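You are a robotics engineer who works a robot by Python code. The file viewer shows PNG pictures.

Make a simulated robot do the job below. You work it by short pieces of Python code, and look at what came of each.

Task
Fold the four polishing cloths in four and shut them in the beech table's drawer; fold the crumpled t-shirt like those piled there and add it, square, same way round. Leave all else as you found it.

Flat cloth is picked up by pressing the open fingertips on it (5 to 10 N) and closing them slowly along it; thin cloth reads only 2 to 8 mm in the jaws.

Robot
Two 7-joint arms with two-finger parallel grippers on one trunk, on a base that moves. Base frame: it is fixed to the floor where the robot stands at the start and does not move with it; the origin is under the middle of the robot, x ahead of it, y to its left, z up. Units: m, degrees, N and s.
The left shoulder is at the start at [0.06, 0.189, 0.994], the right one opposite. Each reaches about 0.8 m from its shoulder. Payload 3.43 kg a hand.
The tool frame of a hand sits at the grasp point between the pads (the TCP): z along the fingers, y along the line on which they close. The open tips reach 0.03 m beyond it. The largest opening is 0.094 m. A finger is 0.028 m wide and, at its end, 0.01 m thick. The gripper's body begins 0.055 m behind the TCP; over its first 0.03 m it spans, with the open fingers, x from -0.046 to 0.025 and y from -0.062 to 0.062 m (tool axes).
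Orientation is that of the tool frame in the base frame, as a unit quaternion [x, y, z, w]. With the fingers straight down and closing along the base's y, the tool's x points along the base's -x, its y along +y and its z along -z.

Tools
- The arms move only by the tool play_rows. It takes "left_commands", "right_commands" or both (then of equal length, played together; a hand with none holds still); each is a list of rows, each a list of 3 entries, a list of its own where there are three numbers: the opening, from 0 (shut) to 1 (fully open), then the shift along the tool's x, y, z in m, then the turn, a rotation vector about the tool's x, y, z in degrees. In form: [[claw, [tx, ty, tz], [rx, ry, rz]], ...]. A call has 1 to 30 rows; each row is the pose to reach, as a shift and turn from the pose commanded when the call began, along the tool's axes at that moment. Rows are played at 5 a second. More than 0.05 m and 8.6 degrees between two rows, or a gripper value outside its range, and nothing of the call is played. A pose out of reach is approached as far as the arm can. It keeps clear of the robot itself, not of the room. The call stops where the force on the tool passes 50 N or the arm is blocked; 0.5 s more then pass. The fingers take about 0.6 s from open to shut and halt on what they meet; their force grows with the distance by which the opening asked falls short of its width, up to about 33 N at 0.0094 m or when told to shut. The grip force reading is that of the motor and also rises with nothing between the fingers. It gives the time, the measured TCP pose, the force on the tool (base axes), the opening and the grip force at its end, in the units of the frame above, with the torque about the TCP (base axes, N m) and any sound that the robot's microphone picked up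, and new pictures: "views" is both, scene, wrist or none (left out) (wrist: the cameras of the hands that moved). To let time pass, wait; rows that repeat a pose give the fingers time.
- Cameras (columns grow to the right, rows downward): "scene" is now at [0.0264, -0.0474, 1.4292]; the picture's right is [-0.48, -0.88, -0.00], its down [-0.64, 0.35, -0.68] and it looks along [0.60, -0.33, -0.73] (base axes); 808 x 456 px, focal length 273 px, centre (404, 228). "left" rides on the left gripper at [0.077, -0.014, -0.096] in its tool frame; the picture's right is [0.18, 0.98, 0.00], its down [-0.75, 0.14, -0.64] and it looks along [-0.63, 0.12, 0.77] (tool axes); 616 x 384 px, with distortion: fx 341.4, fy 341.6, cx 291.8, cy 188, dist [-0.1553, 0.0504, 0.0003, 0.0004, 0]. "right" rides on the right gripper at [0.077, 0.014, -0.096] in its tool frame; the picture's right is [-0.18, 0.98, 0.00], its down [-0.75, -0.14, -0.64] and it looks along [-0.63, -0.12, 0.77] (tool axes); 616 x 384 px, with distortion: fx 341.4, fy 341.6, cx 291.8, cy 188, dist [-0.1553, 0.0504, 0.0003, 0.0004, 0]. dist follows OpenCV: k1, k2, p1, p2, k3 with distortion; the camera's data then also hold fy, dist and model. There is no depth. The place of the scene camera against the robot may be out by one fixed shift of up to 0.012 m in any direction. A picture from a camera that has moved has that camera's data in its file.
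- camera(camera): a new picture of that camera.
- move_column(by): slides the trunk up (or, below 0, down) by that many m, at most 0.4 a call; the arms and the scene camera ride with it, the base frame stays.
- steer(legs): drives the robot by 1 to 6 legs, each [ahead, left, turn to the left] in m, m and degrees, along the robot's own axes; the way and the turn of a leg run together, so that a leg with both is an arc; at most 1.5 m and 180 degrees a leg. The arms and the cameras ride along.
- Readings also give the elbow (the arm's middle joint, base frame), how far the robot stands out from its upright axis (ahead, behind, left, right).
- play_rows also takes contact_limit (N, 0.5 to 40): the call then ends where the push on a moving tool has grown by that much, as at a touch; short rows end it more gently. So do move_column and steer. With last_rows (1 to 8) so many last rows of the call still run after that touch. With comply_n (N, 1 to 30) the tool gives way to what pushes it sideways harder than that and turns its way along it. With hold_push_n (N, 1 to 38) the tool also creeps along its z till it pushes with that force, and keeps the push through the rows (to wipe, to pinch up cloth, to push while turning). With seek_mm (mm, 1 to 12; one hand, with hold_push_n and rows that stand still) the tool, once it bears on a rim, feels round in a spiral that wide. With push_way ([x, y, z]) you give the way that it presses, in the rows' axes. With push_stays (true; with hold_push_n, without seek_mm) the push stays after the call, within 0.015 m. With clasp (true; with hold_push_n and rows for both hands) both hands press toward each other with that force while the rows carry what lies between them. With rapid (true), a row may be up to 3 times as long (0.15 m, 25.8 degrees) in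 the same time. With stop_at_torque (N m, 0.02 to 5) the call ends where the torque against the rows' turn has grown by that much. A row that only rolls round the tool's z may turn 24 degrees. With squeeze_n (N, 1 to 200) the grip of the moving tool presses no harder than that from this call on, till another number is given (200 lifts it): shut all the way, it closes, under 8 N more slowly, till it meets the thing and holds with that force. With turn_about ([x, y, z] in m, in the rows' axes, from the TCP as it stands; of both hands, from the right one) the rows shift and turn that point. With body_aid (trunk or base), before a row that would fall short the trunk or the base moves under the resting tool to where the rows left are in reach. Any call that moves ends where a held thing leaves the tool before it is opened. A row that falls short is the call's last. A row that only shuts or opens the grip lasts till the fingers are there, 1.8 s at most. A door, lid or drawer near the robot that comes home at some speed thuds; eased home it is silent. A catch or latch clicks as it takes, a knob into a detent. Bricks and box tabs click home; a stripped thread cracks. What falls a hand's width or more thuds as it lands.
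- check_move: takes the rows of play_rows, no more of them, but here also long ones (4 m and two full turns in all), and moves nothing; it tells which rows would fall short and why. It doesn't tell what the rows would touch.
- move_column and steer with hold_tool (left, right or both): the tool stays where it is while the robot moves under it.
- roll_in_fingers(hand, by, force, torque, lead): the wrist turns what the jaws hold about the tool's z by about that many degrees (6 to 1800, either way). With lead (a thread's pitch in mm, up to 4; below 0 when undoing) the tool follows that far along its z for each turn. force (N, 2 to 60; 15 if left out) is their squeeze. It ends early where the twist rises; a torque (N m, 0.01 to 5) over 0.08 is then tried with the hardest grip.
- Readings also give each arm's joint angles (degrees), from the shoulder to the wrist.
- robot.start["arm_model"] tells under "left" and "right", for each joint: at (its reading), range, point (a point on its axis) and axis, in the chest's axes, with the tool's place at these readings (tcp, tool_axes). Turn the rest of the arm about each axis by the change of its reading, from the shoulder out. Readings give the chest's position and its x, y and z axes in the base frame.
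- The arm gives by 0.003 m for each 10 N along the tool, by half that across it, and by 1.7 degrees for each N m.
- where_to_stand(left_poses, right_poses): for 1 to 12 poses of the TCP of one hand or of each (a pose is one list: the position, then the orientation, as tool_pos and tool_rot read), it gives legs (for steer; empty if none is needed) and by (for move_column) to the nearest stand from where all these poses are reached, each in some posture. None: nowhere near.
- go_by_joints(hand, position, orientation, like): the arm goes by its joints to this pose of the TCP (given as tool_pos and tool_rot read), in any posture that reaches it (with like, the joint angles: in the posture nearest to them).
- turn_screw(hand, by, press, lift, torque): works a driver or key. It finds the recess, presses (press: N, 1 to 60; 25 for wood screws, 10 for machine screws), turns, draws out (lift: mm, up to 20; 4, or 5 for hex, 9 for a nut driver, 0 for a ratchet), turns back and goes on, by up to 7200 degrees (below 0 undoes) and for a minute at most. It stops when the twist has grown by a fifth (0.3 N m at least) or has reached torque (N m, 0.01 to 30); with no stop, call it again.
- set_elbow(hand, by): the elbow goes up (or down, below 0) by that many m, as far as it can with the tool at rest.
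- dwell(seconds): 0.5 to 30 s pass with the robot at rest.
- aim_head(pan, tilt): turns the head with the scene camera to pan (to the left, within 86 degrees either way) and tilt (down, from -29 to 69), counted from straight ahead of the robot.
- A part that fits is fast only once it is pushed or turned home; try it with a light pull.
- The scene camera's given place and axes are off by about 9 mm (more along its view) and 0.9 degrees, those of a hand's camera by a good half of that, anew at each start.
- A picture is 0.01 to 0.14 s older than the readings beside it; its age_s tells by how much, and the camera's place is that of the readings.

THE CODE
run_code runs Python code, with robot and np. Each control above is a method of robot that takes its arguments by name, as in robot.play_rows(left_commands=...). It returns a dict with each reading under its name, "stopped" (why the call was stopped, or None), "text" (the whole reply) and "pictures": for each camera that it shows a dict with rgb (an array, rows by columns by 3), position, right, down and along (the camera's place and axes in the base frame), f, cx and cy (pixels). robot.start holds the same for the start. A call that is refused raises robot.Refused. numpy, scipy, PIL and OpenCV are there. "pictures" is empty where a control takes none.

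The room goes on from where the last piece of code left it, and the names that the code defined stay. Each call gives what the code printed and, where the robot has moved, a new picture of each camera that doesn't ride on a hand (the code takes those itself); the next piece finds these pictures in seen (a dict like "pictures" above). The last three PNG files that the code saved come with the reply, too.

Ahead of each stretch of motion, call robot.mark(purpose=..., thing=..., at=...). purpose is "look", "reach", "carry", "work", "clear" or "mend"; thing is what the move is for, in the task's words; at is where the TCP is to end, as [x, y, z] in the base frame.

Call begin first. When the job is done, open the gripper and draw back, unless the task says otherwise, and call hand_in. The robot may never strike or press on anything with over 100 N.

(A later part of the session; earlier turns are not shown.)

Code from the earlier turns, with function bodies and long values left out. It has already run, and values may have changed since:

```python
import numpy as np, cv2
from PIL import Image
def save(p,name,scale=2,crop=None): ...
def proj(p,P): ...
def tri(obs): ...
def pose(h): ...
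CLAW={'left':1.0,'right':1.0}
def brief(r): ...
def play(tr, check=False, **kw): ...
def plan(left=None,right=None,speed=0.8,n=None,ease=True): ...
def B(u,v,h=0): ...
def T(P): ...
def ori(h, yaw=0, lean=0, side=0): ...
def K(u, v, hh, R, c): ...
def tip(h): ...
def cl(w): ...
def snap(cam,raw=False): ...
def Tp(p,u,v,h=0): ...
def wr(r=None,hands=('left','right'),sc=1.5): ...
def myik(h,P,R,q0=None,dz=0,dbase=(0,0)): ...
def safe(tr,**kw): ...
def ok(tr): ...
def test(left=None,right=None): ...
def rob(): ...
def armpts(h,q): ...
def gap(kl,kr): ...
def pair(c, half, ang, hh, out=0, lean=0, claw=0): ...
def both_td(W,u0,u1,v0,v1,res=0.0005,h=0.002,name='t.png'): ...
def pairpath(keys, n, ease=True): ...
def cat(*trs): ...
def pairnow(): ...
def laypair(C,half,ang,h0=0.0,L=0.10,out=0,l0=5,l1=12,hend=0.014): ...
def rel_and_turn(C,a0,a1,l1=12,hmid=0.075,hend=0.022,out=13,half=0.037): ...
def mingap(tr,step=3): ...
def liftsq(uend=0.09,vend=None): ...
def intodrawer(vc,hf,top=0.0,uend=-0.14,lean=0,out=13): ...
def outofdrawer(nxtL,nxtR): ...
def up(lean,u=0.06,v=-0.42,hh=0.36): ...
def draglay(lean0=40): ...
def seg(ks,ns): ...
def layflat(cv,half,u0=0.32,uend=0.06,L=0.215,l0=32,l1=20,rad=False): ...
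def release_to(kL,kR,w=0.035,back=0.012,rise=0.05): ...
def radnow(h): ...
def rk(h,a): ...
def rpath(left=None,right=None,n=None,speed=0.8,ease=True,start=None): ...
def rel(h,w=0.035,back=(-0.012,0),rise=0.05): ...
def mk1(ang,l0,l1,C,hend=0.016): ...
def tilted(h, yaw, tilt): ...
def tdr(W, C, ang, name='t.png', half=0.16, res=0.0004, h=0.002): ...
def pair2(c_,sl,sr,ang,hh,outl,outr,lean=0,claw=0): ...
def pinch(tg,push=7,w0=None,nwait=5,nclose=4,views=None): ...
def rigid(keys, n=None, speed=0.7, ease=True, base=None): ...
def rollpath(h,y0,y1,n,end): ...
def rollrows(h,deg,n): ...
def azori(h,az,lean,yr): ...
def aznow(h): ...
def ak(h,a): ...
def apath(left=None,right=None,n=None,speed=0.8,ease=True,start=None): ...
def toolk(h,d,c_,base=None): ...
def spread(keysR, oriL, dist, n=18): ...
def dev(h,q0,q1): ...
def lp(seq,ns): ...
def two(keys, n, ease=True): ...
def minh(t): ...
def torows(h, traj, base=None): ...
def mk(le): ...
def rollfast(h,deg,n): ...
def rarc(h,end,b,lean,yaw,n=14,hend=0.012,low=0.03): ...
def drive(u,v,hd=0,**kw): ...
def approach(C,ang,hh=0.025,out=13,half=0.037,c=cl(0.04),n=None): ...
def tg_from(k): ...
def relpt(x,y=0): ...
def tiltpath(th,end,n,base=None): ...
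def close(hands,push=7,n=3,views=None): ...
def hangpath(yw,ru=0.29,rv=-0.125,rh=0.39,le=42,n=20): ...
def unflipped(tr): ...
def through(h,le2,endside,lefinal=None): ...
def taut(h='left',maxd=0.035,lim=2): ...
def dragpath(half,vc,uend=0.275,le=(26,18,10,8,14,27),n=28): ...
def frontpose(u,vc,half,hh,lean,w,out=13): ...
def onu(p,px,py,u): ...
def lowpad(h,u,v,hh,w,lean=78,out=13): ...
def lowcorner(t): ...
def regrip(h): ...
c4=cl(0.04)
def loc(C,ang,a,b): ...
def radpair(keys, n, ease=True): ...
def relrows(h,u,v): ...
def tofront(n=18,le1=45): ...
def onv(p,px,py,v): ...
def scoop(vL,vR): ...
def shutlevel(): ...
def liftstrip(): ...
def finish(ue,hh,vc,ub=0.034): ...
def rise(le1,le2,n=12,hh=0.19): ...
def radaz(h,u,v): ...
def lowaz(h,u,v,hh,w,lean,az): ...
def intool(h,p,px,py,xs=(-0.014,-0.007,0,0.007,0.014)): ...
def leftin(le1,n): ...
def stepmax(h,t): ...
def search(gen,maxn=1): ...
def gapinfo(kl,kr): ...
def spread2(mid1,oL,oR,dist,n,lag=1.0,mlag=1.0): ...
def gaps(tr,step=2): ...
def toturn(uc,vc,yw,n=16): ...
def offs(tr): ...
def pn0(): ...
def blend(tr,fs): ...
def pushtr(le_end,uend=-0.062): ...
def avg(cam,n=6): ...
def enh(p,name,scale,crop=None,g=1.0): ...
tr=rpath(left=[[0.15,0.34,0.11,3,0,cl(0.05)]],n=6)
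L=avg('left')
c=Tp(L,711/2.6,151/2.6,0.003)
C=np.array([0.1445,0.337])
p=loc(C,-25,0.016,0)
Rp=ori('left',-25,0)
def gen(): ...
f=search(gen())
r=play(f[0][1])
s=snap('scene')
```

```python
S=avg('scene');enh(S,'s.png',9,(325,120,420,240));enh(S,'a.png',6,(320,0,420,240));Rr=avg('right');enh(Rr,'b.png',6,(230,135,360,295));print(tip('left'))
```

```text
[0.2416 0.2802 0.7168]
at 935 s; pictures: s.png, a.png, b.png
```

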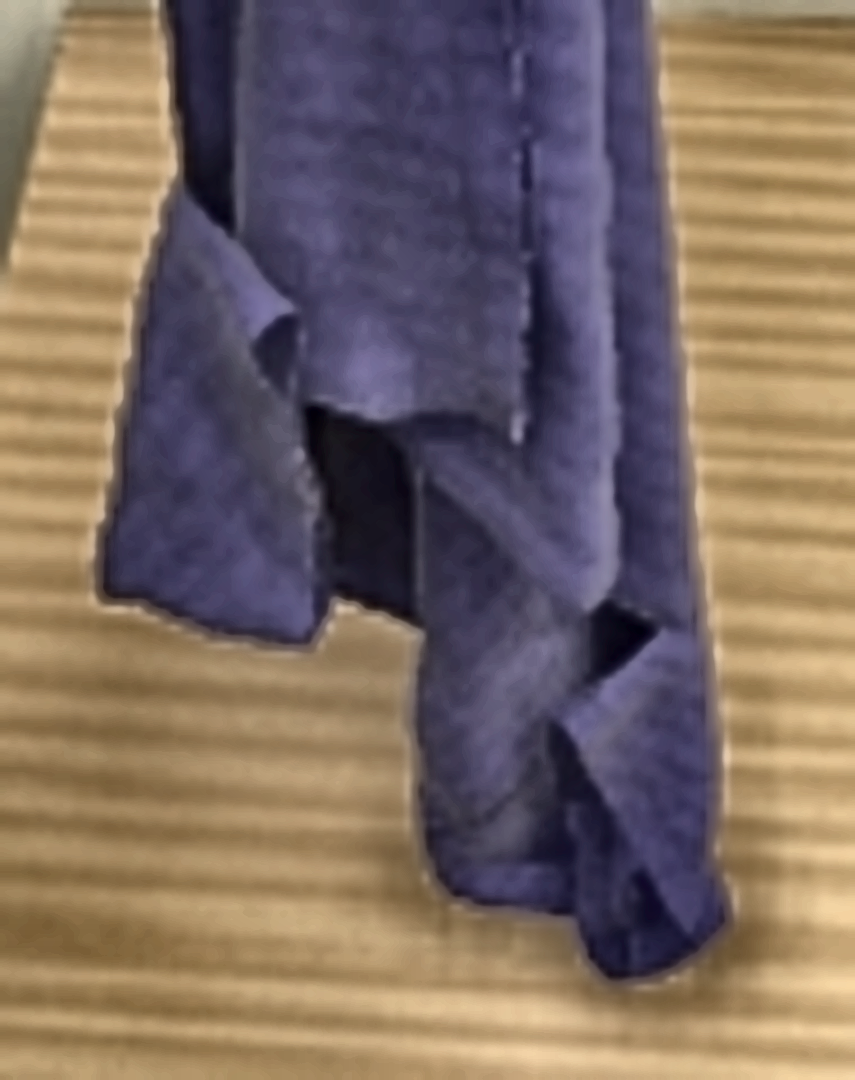

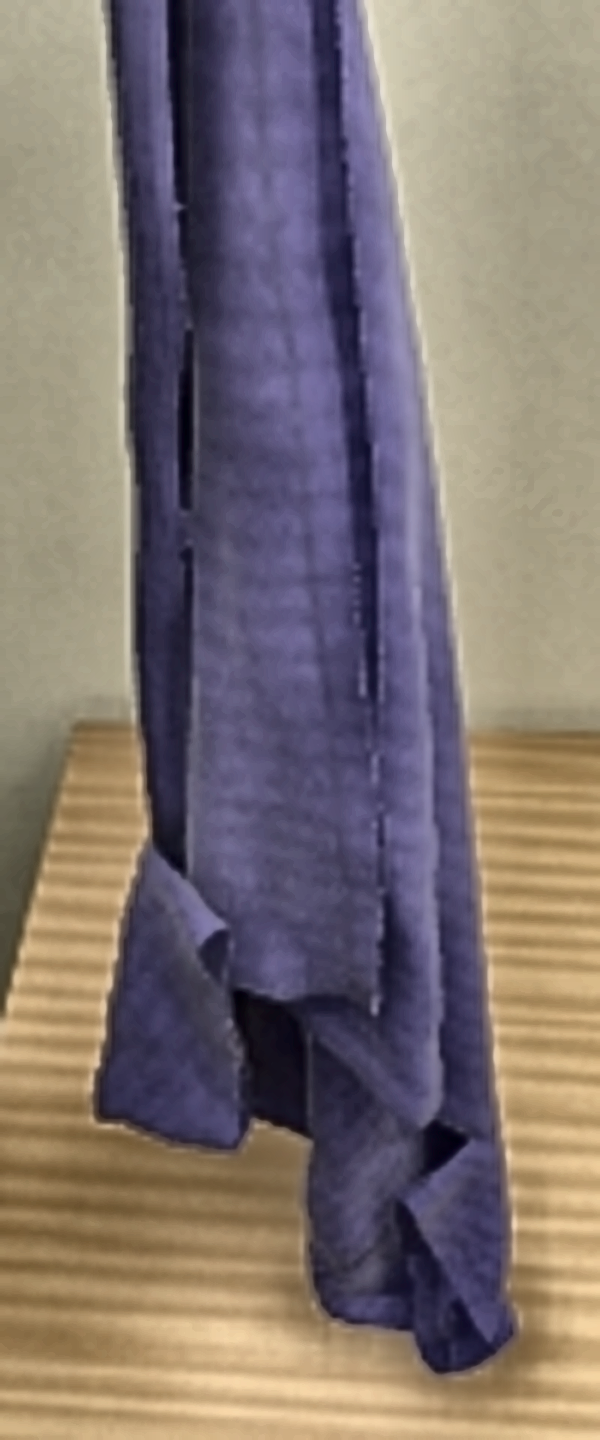

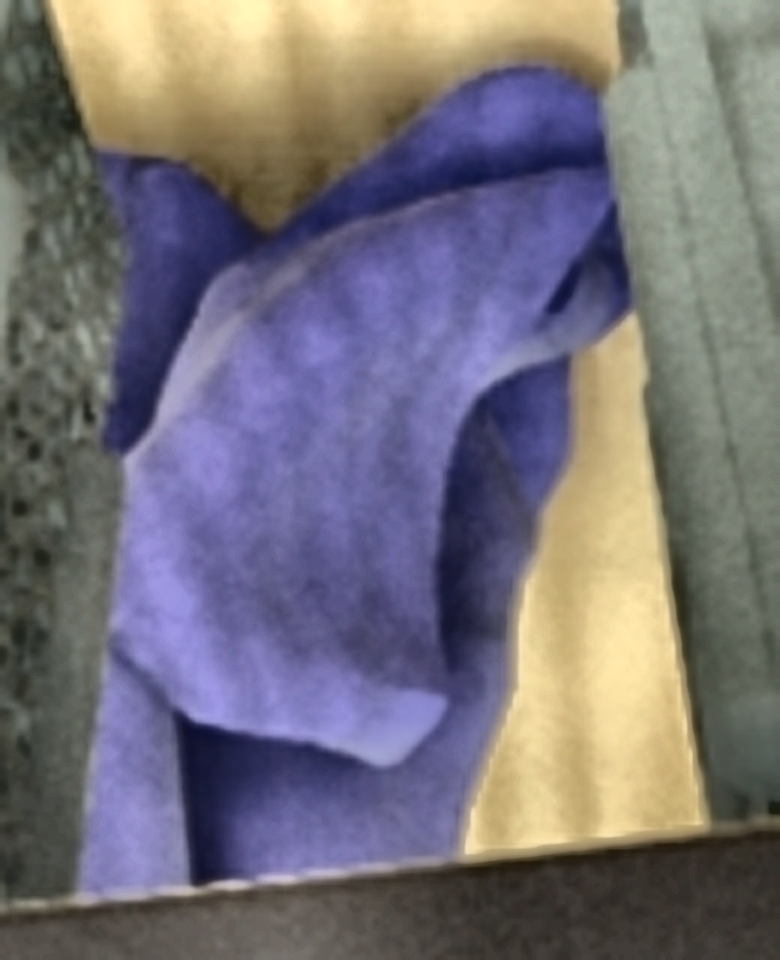

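```python
px=(325+518/9,120+440/9)
for u in (0.16,0.18,0.2,0.22,0.24,0.26): 
    X=onu(S,*px,u);print(X,np.linalg.norm(X-tip('left')))
print(aznow('right'),radnow('right'))
def gen():
  for az in (70,60,50):
    for yr in (90,-90):
      e=np.array([np.cos(np.radians(az)),np.sin(np.radians(az))]);p=np.array([0.21,0.26])-0.11*e
      for mid in ([0.17,0.09,0.22,25,45,yr/2,c4],[0.17,0.09,0.22,40,45,yr/2,c4],[0.17,0.09,0.25,15,60,yr/2,c4]):
        yield (az,yr,mid),apath(right=[mid,[p[0],p[1],0.25,az,88,yr,c4]],n=22)
f=search(gen(),4)
for k,tr in f:
    q=None
    for i in range(0,22,3): q=myik('right',*tr['right'][i][:2],q0=q)[0]
    print(k,q)
```

```text
[0.16   0.2517 0.3257] 0.40052191417988364
[0.18   0.2543 0.3046] 0.4175865202199674
[0.2    0.2569 0.2834] 0.43594061716271415
[0.22   0.2594 0.2623] 0.45542832938529254
[0.24   0.262  0.2412] 0.47591041847477206
[0.26   0.2646 0.2201] 0.49726402575560447
[np.float64(0.18232909400373554), np.float64(0.059301717595351106), np.float64(0.19035385545902622), np.float64(6.891937934567332), np.float64(15.23165656604517), np.float64(-6.061524015587793), np.float64(0.4108108108108108)] [np.float64(0.18232909400373554), np.float64(0.059301717595351106), np.float64(0.19035385545902622), np.float64(15.229623578859961), np.float64(0.7967930260546116), np.float64(0.4108108108108108)]
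found []
at 935 s; pictures: scene
```

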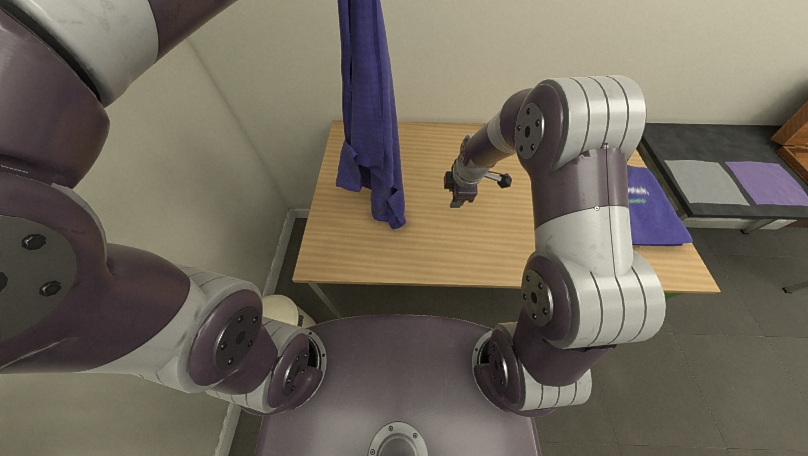

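```python
def joints(h,t,step=3,**kw):
    q=None;o=[]
    for i in list(range(0,len(t),step))+[len(t)-1]:
        q,e,a=myik(h,*t[i][:2],q0=q,**kw);o.append((i,[int(x) for x in q],e,a))
    return o
for az,yr in((70,90),(70,-90),(50,90)):
    e=np.array([np.cos(np.radians(az)),np.sin(np.radians(az))]);p=np.array([0.21,0.26])-0.11*e
    tr=apath(right=[[0.18,0.08,0.22,9,55,yr/3,c4],[p[0],p[1],0.25,az,88,yr,c4]],n=24)
    print(az,yr,stepmax('right',tr['right']),ok(tr)[1][:300])
    for x in joints('right',tr['right']): print('  ',x)
```

```text
70 90 0.97473584445862 every row is in reach
   (0, [-5, 15, 30, 101, 1, 15, -89], np.float64(0.0), np.float64(0.0))
   (3, [-6, 10, 32, 111, -9, -3, -89], np.float64(0.0), np.float64(0.0))
   (6, [-7, 5, 40, 117, -1, -27, -110], np.float64(0.0), np.float64(0.0))
   (9, [-5, 3, 49, 119, -9, -48, -123], np.float64(0.0), np.float64(0.0))
   (12, [4, 6, 52, 115, -33, -59, -135], np.float64(0.0), np.float64(0.0))
   (15, [11, 11, 54, 107, -53, -68, -146], np.float64(0.0), np.float64(0.0))
   (18, [14, 18, 54, 97, -69, -76, -155], np.float64(0.0), np.float64(0.0))
   (21, [14, 25, 53, 88, -80, -82, -161], np.float64(0.0), np.float64(0.0))
   (23, [14, 29, 52, 83, -84, -86, -164], np.float64(0.0), np.float64(0.0))
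70 -90 0.6887834137838618 every row is in reach
   (0, [-5, 15, 30, 101, 1, 16, -85], np.float64(0.0), np.float64(0.0))
   (3, [-6, 14, 25, 114, -9, -3, -67], np.float64(0.0), np.float64(0.0))
   (6, [-7, 10, 32, 121, -1, -26, -67], np.float64(0.0), np.float64(0.0))
   (9, [-6, 9, 40, 124, -6, -49, -56], np.float64(0.0), np.float64(0.0))
   (12, [3, 13, 41, 123, -29, -62, -41], np.float64(0.0), np.float64(0.0))
   (15, [10, 21, 39, 118, -50, -71, -27], np.float64(0.0), np.float64(0.0))
   (18, [14, 30, 36, 111, -67, -78, -12], np.float64(0.0), np.float64(0.0))
   (21, [14, 37, 32, 103, -79, -83, 2], np.float64(0.0), np.float64(0.0))
   (23, [14, 41, 30, 99, -84, -87, 10], np.float64(0.0), np.float64(0.0))
50 90 0.8862605464182663 every row is in reach
   (0, [-5, 15, 30, 101, 1, 16, -89], np.float64(0.0), np.float64(0.0))
   (3, [-6, 14, 25, 114, -12, -3, -85], np.float64(0.0), np.float64(0.0))
   (6, [-6, 9, 32, 120, -1, -24, -108], np.float64(0.0), np.float64(0.0))
   (9, [-7, 8, 41, 123, -2, -48, -121], np.float64(0.0), np.float64(0.0))
   (12, [-4, 8, 47, 123, -16, -62, -136], np.float64(0.0), np.float64(0.0))
   (15, [0, 10, 52, 119, -29, -73, -151], np.float64(0.0), np.float64(0.0))
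   (18, [4, 13, 57, 113, -41, -81, -165], np.float64(0.0), np.float64(0.0))
   (21, [5, 6, 72, 99, -51, -83, -172], np.float64(0.0), np.float64(0.0))
   (23, [6, -2, 87, 86, -55, -82, -172], np.float64(0.0), np.float64(0.0))
at 935 s; pictures: scene
```

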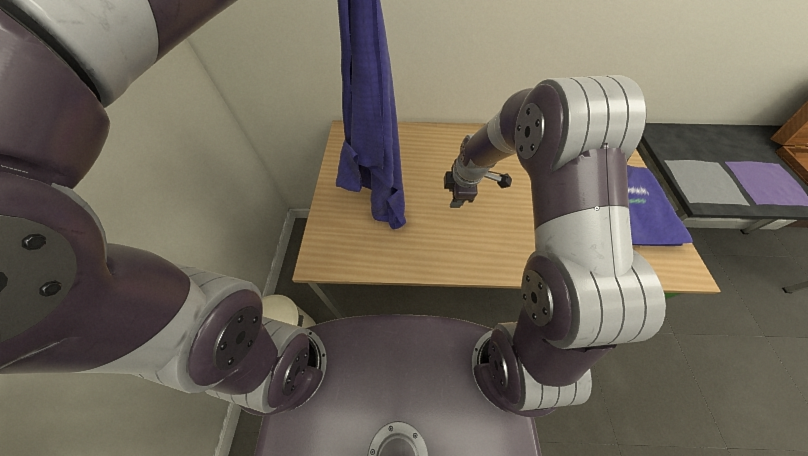

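```python
az,yr=70,-90
e=np.array([np.cos(np.radians(az)),np.sin(np.radians(az))]);p=np.array([0.22,0.26])-0.11*e
tr=apath(right=[[0.18,0.08,0.22,9,55,yr/3,c4],[p[0],p[1],0.25,az,86,yr,c4]],n=20)
print(stepmax('right',tr['right']))
robot.mark(purpose='reach',thing='crumpled t-shirt',at=[float(x) for x in B(0.22,0.24,0.26)])
r=safe(tr);Rr=avg('right');enh(Rr,'b.png',2.6);S=avg('scene');enh(S,'s.png',8,(325,110,470,240))
```

```text
0.8085390572497034
t=939.8 stop=None 
 left p=[0.8855 0.2355 1.5218] F=[0.2, -0.5, -1.1] w=0.0036 g=32.8 q=[-13.8, 3.5, -19.0, 104.9, -1.0, 5.8, -76.4]
 right p=[0.8315 0.0821 1.0538] F=[-0.7, 0.5, 0.2] w=0.0376 g=0.1 q=[13.5, 29.1, 51.0, 81.8, -84.5, -83.8, 18.2] 
 base [0.3609, 0.1962, -3.9] chest [0.3595, 0.1964, 1.1837] out [0.56, 0.25, 0.27, 0.32] right joints allow a turn about the tool's z of: [160.0, -200.0]
tips [0.2414 0.2797 0.717 ] [0.182  0.1569 0.2496]
at 940 s; pictures: scene, b.png, s.png
```

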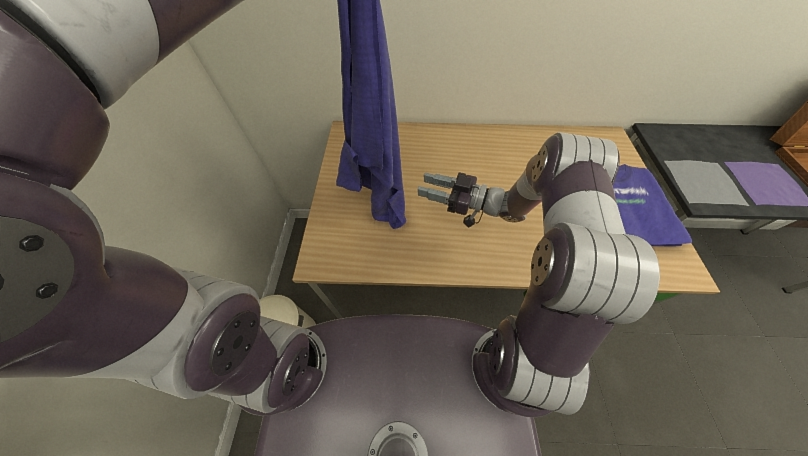

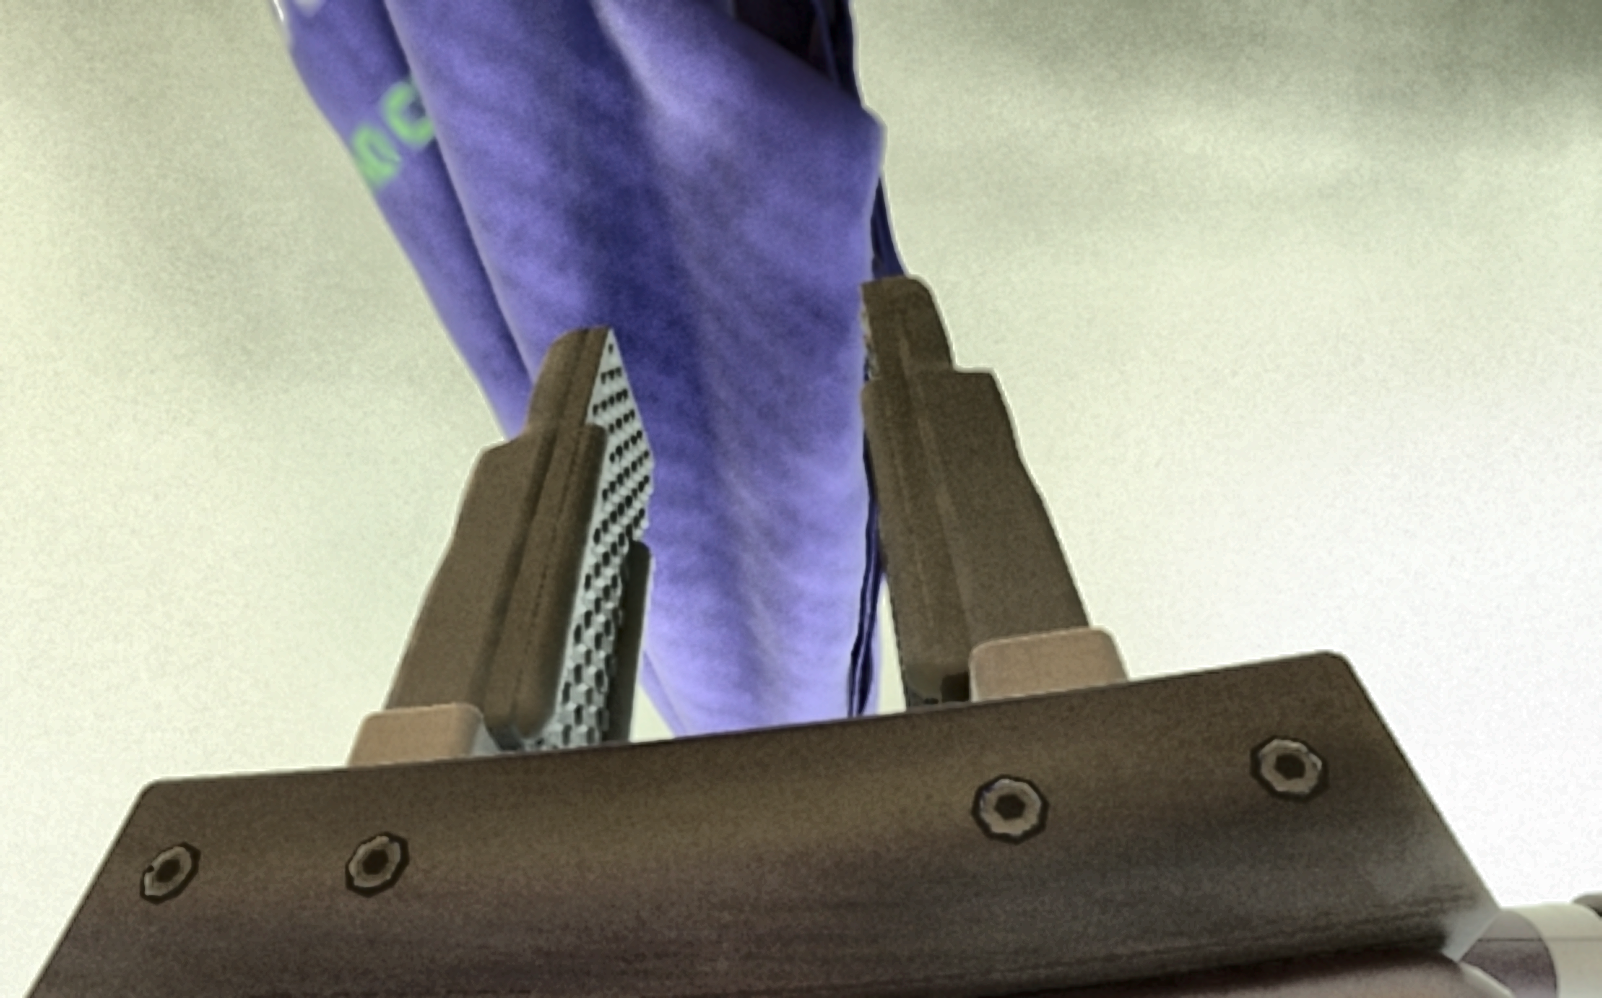

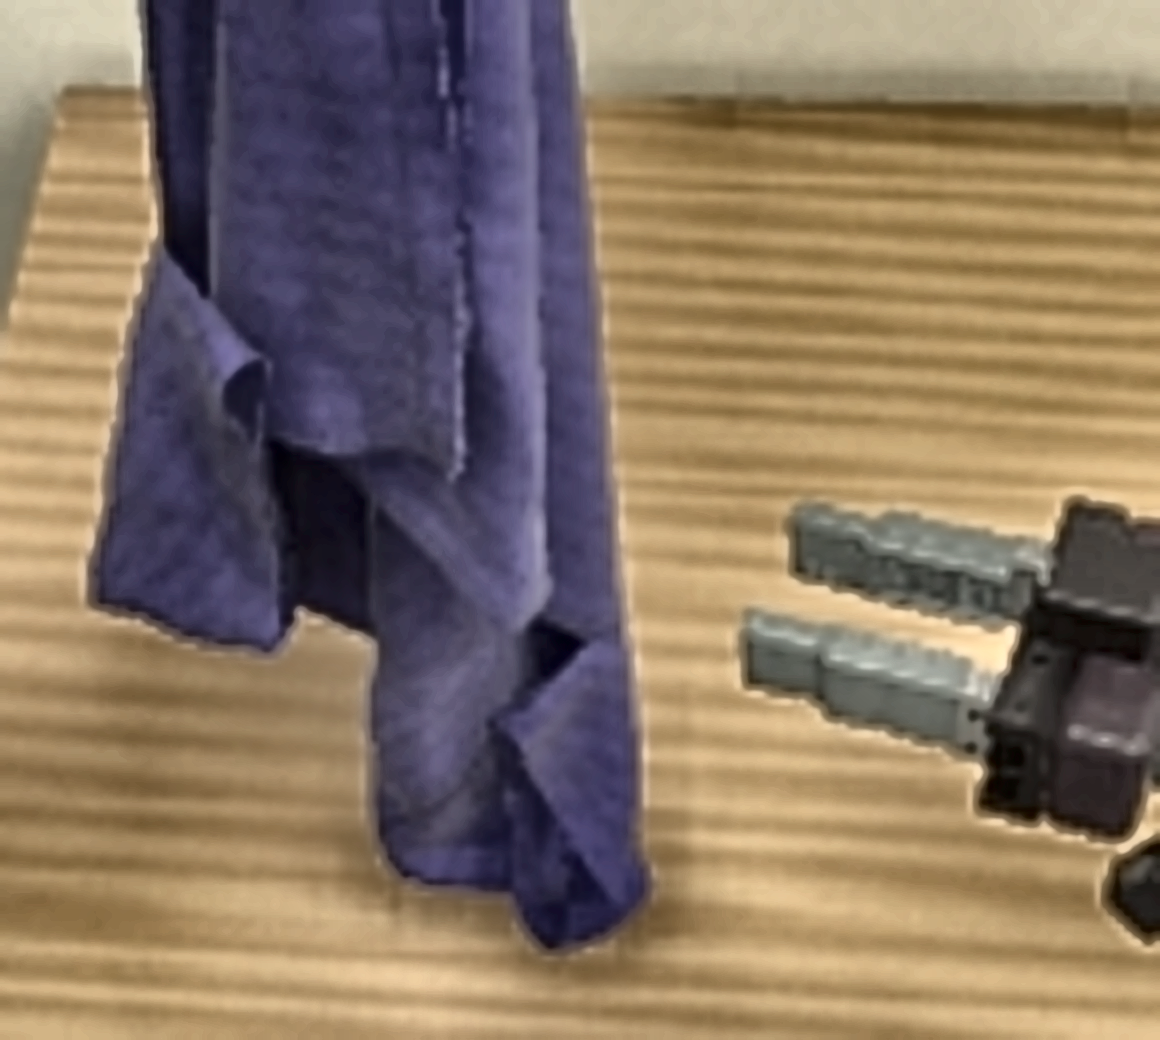

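```python
px=(325+456/8,110+476/8)
def epi(p,pts,crop,sc,name,lab=None):
    im=enh(p,None,sc,crop).copy()
    for i,X in enumerate(pts):
        x,y=proj(p,B(*X));x=(x-crop[0]+0.5)*sc;y=(y-crop[1]+0.5)*sc
        cv2.circle(im,(int(x),int(y)),3,(255,0,0),-1);cv2.putText(im,lab[i] if lab else str(i),(int(x)+5,int(y)),0,0.5,(255,255,0),1)
    Image.fromarray(im).save(name)
us=np.arange(0.16,0.27,0.01);pts=[onu(S,*px,u) for u in us]
epi(Rr,pts,(260,0,400,290),5,'b.png',['%.2f'%u for u in us])
for X in pts: print(X,np.linalg.norm(X-tip('left')))
```

```text
[0.16   0.2528 0.3258] 0.40047521902624056
[0.17   0.2541 0.3152] 0.40889370538296965
[0.18   0.2554 0.3046] 0.41765563142454537
[0.19   0.2567 0.294 ] 0.4267398429143663
[0.2    0.258  0.2834] 0.43612620135878316
[0.21   0.2594 0.2728] 0.4457956217862926
[0.22   0.2607 0.2622] 0.45573008701108825
[0.23   0.262  0.2516] 0.4659126430153643
[0.24   0.2633 0.241 ] 0.4763273795900379
[0.25   0.2646 0.2304] 0.486959399831016
[0.26   0.2659 0.2198] 0.49779478154313356
[0.27   0.2673 0.2091] 0.5088205330865591
at 940 s; pictures: b.png
```

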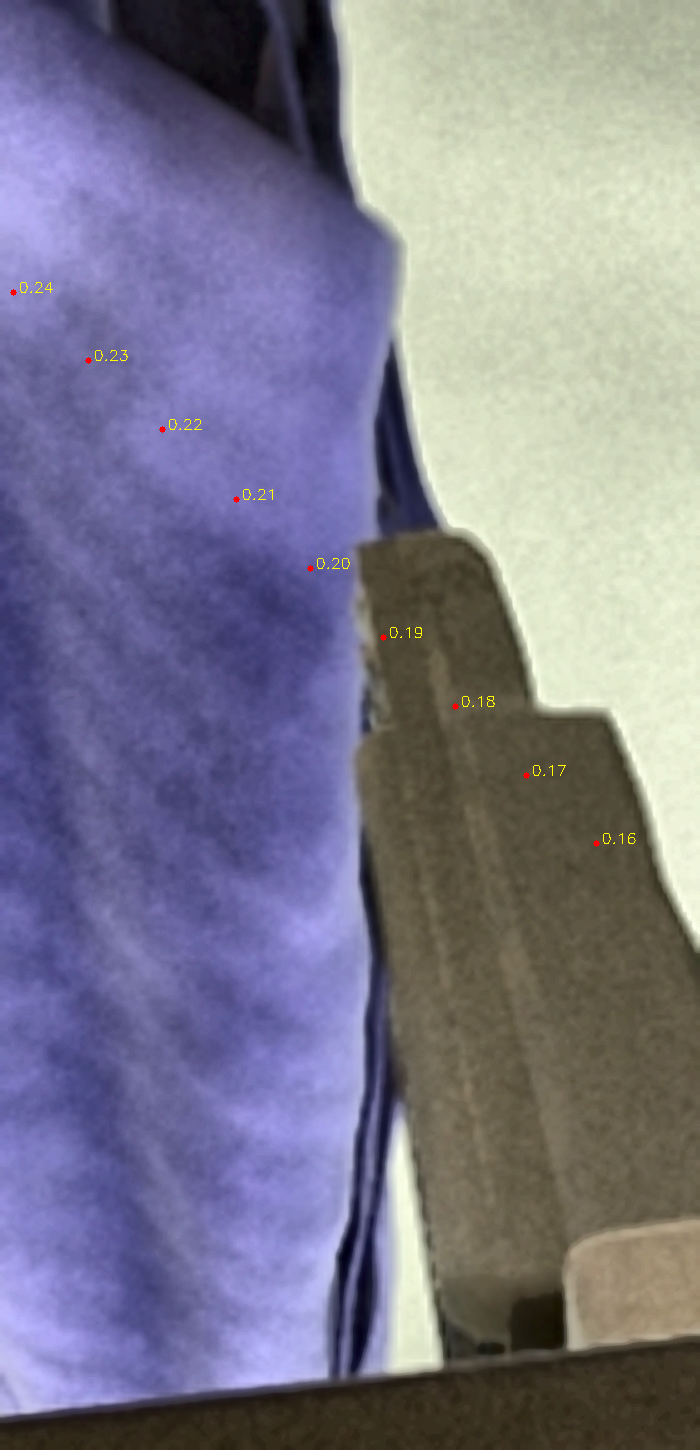

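```python
X,e=tri([(S,325+540/8,110+605/8),(Rr,880/2.6,125/2.6)]);print('fold',T(X),e)
tr=apath(right=[[0.172,0.208,0.30,84,86,-90,cl(0.034)]],n=5)
r=safe(tr);Rr=avg('right');S=avg('scene');enh(S,'s.png',10,(335,120,440,220))
px=(325+456/8,110+476/8);pts=[onu(S,*px,u) for u in us]
epi(Rr,pts,(200,0,420,290),5,'b.png',['%.2f'%u for u in us])
```

```text
fold [0.1801 0.234  0.2356] [array([-0.8,  2.1]), array([-7.2,  7.5])]
t=941.8 stop=None 
 left p=[0.8852 0.2356 1.5219] F=[0.2, -0.5, -1.0] w=0.0036 g=32.8 q=[-13.8, 3.6, -19.0, 104.9, -0.9, 5.8, -76.4]
 right p=[0.8326 0.1317 1.1043] F=[-0.7, 0.6, 0.3] w=0.0333 g=0.1 q=[6.7, 27.2, 44.7, 79.7, -91.4, -86.1, 28.5] 
 base [0.3609, 0.1962, -3.9] chest [0.3592, 0.1965, 1.1837] out [0.56, 0.25, 0.27, 0.27] right joints allow a turn about the tool's z of: [150.0, -220.0]
tips [0.2411 0.2797 0.7171] [0.1719 0.2079 0.3002]
at 942 s; pictures: scene, s.png, b.png
```

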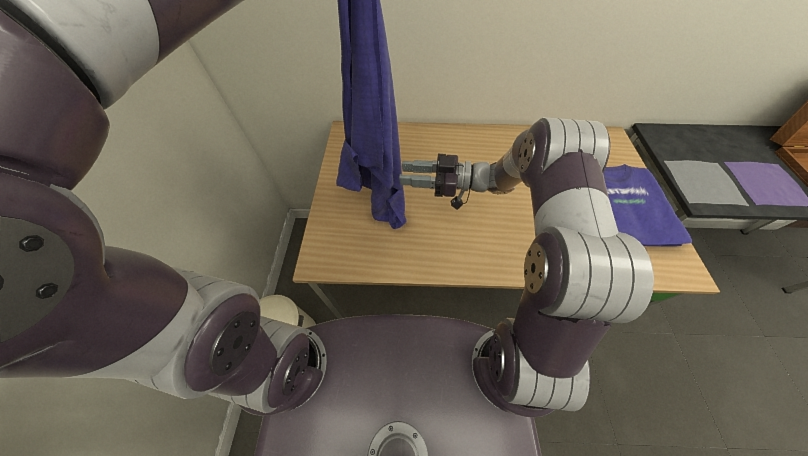

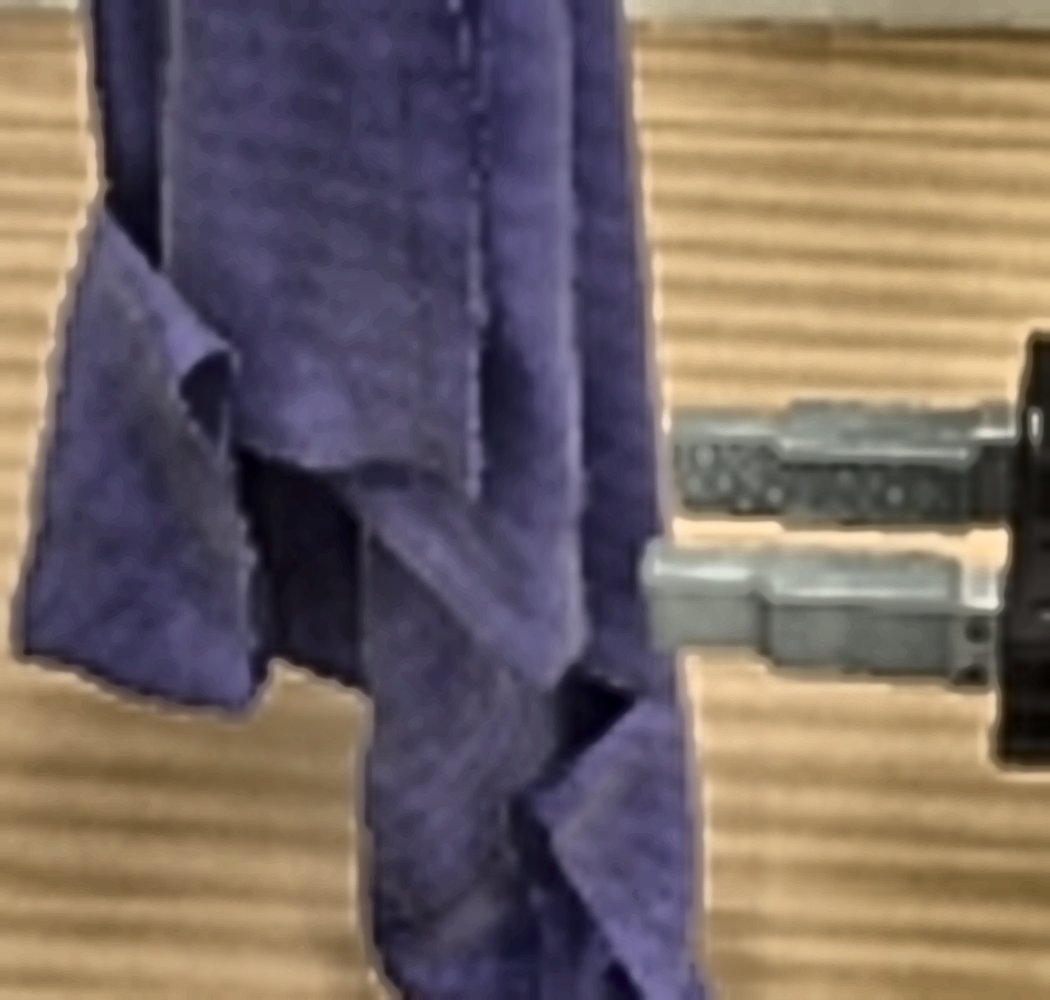

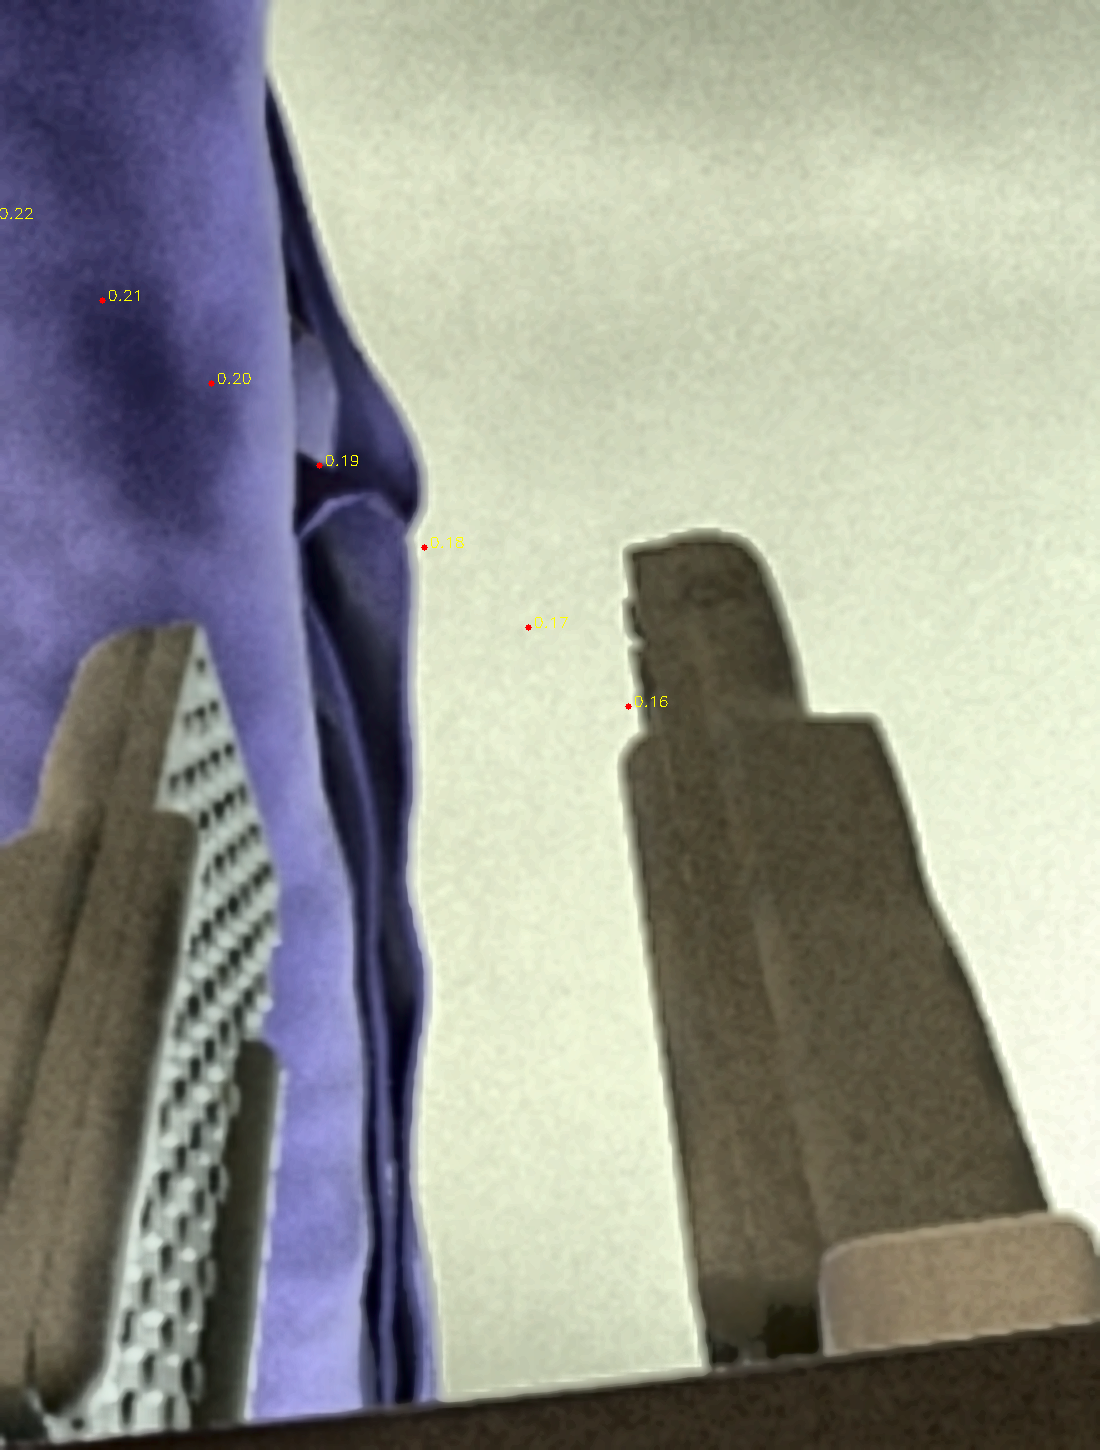

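```python
for pxx in [(310,650),(295,400),(350,900)]:
    print([onv(Rr,200+pxx[0]/5,pxx[1]/5,v) for v in (0.233,0.24)])
print('loop',[onv(Rr,200+x/5,y/5,0.256) for x,y in[(410,525),(360,497),(302,540),(310,610),(370,830)]])
tr=apath(right=[[0.162,0.222,0.308,84,86,-90,cl(0.034)],[0.163,0.243,0.31,84,86,-90,cl(0.034)],[0.182,0.247,0.31,84,86,-90,cl(0.04)]],n=8)
r=safe(tr);Rr=avg('right');S=avg('scene');enh(S,'s.png',10,(335,120,440,220));enh(Rr,'b.png',5,(200,0,420,290))
```

```text
[array([0.1887, 0.233 , 0.305 ]), array([0.1908, 0.24  , 0.3084])]
[array([0.184 , 0.233 , 0.2793]), array([0.1859, 0.24  , 0.2815])]
[array([0.1915, 0.233 , 0.336 ]), array([0.1938, 0.24  , 0.3408])]
loop [array([0.181 , 0.256 , 0.3023]), array([0.1858, 0.256 , 0.2983]), array([0.1935, 0.256 , 0.3024]), array([0.1946, 0.256 , 0.311 ]), array([0.1942, 0.256 , 0.3414])]
t=943.9 stop=None 
 left p=[0.8852 0.2359 1.5219] F=[0.1, -0.6, -0.8] w=0.0036 g=33.6 q=[-13.8, 3.5, -19.0, 104.9, -1.0, 5.8, -76.4]
 right p=[0.8465 0.1693 1.1149] F=[-0.8, 0.5, 0.1] w=0.0373 g=0.0 q=[1.1, 27.6, 43.1, 78.3, -87.1, -83.6, 30.6] 
 base [0.3609, 0.1962, -3.9] chest [0.3593, 0.1967, 1.1837] out [0.56, 0.25, 0.27, 0.26] right joints allow a turn about the tool's z of: [140.0, -220.0]
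tips [0.2411 0.28   0.7171] [0.1822 0.2466 0.3108]
at 944 s; pictures: scene, s.png, b.png
```

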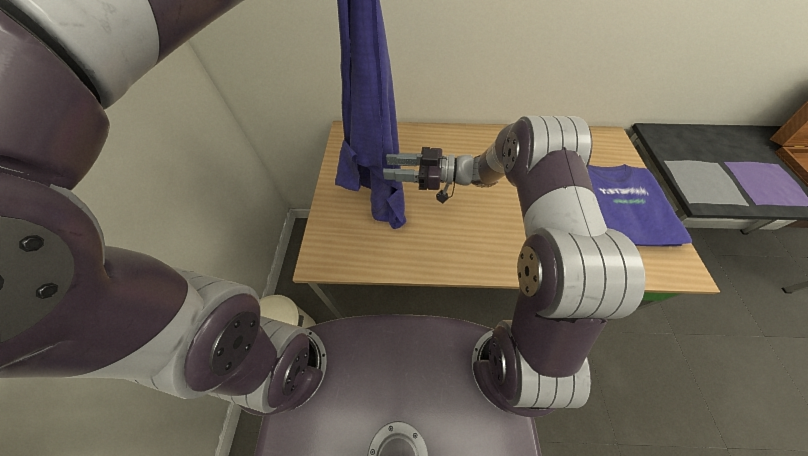

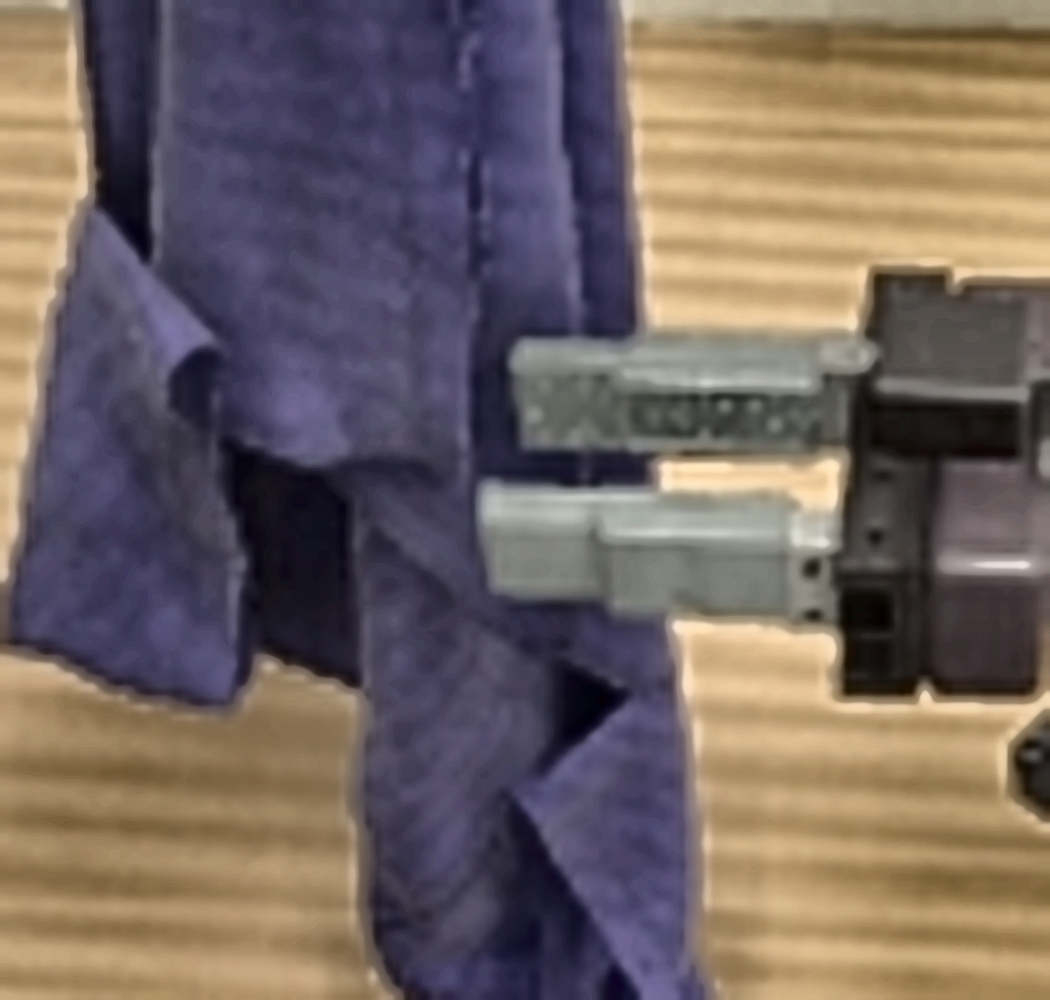

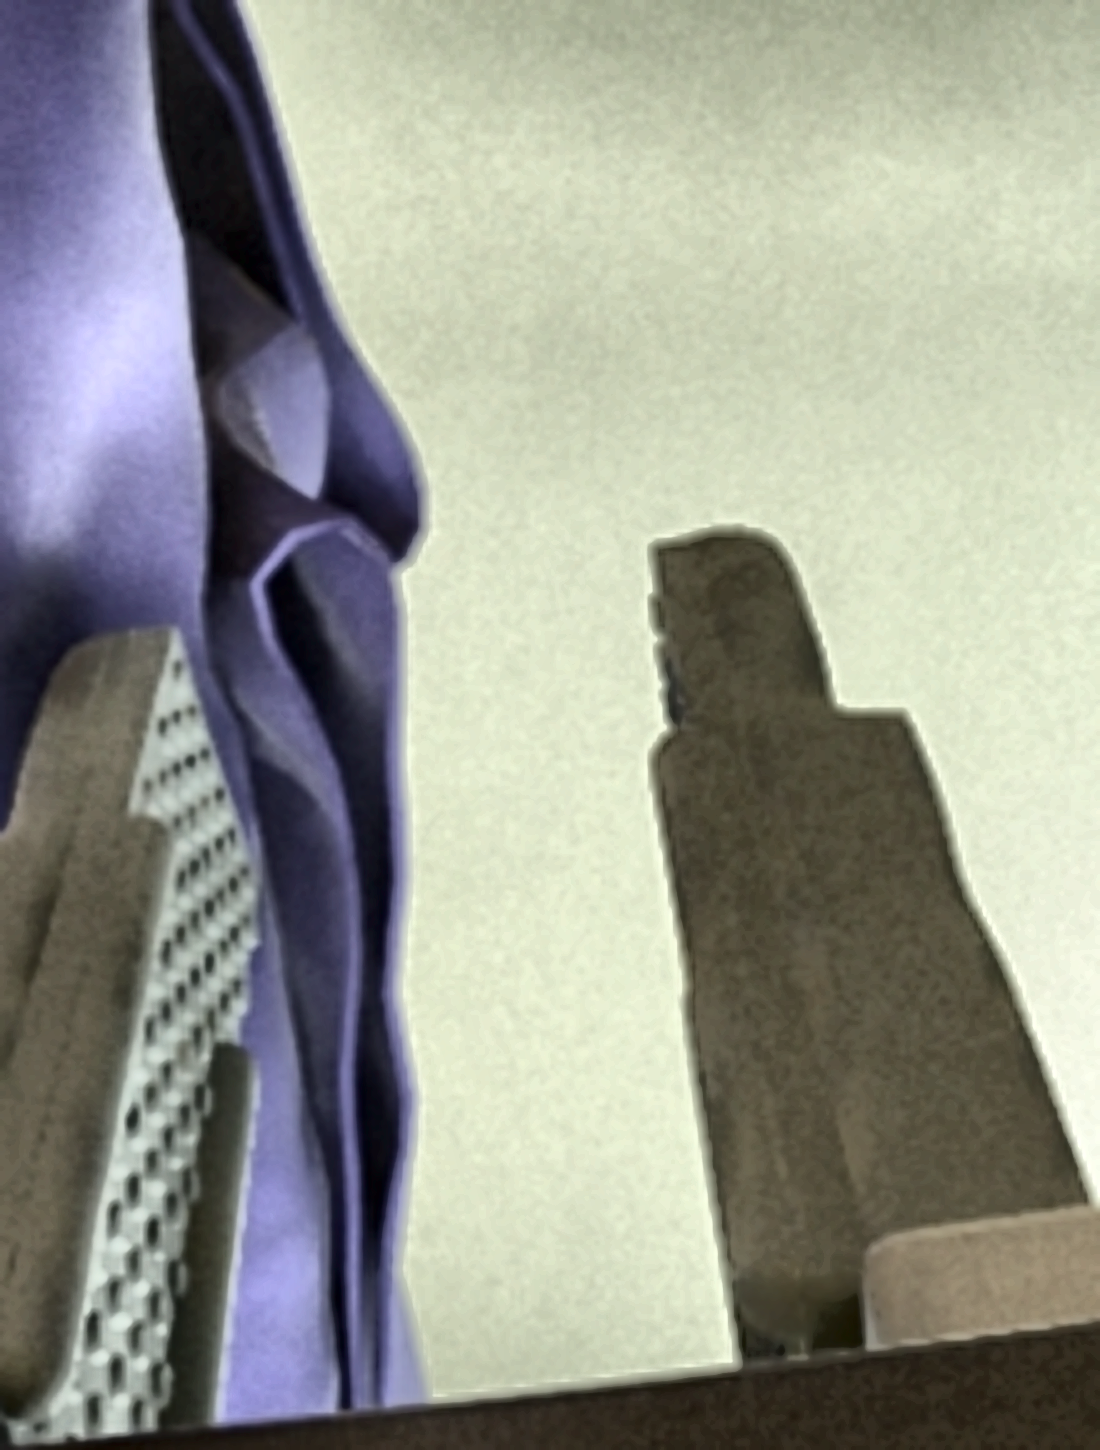

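```python
P,R=pose('right')
for x,y in[(400,570),(345,520),(257,585),(310,720),(350,900)]:
    for v in (0.255,0.262):
        X=onv(Rr,200+x/5,y/5,v);print((x,y),X,R.T@(B(*X)-P))
```

```text
(400, 570) [0.1842 0.255  0.3005] [ 0.0097 -0.001   0.0392]
(400, 570) [0.1858 0.262  0.3035] [ 0.0062 -0.0019  0.0461]
(345, 520) [0.188  0.255  0.2953] [ 0.0149 -0.0048  0.04  ]
(345, 520) [0.1898 0.262  0.298 ] [ 0.0117 -0.0059  0.0469]
(257, 585) [0.1971 0.255  0.3002] [ 0.01   -0.0139  0.0405]
(257, 585) [0.1994 0.262  0.3032] [ 0.0065 -0.0155  0.0475]
(310, 720) [0.1955 0.255  0.3142] [-0.004  -0.0124  0.0394]
(310, 720) [0.1977 0.262  0.3179] [-0.0081 -0.0139  0.0463]
(350, 900) [0.1962 0.255  0.3346] [-0.0244 -0.0132  0.038 ]
(350, 900) [0.1984 0.262  0.3394] [-0.0296 -0.0147  0.0449]
at 944 s; pictures: none, as the robot has not moved
```

```python
c_=CLAW['right']
tr={'right':[toolk('right',d,c_) for d in([0,-0.003,0.004],[0.001,-0.004,0.012],[0.001,-0.004,0.02],[0.001,-0.004,0.028],[0.001,-0.004,0.034])]}
r=safe(tr);Rr=avg('right');S=avg('scene');enh(S,'s.png',10,(335,120,440,220));enh(Rr,'b.png',5,(200,0,420,290))
```

```text
t=946.4 stop=None 
 left p=[0.8854 0.236  1.5218] F=[0.2, -0.5, -0.8] w=0.0036 g=32.8 q=[-13.8, 3.5, -19.0, 104.9, -0.9, 5.8, -76.4]
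 right p=[0.8563 0.2008 1.1114] F=[-0.8, 0.4, 0.2] w=0.0373 g=0.0 q=[-3.4, 29.5, 42.3, 76.5, -83.3, -81.2, 31.2] 
 base [0.3609, 0.1962, -3.9] chest [0.3594, 0.1969, 1.1837] out [0.56, 0.25, 0.27, 0.26] right joints allow a turn about the tool's z of: [140.0, -220.0]
tips [0.2413 0.2801 0.717 ] [0.1893 0.2789 0.3073]
at 948 s; pictures: scene, s.png, b.png
```

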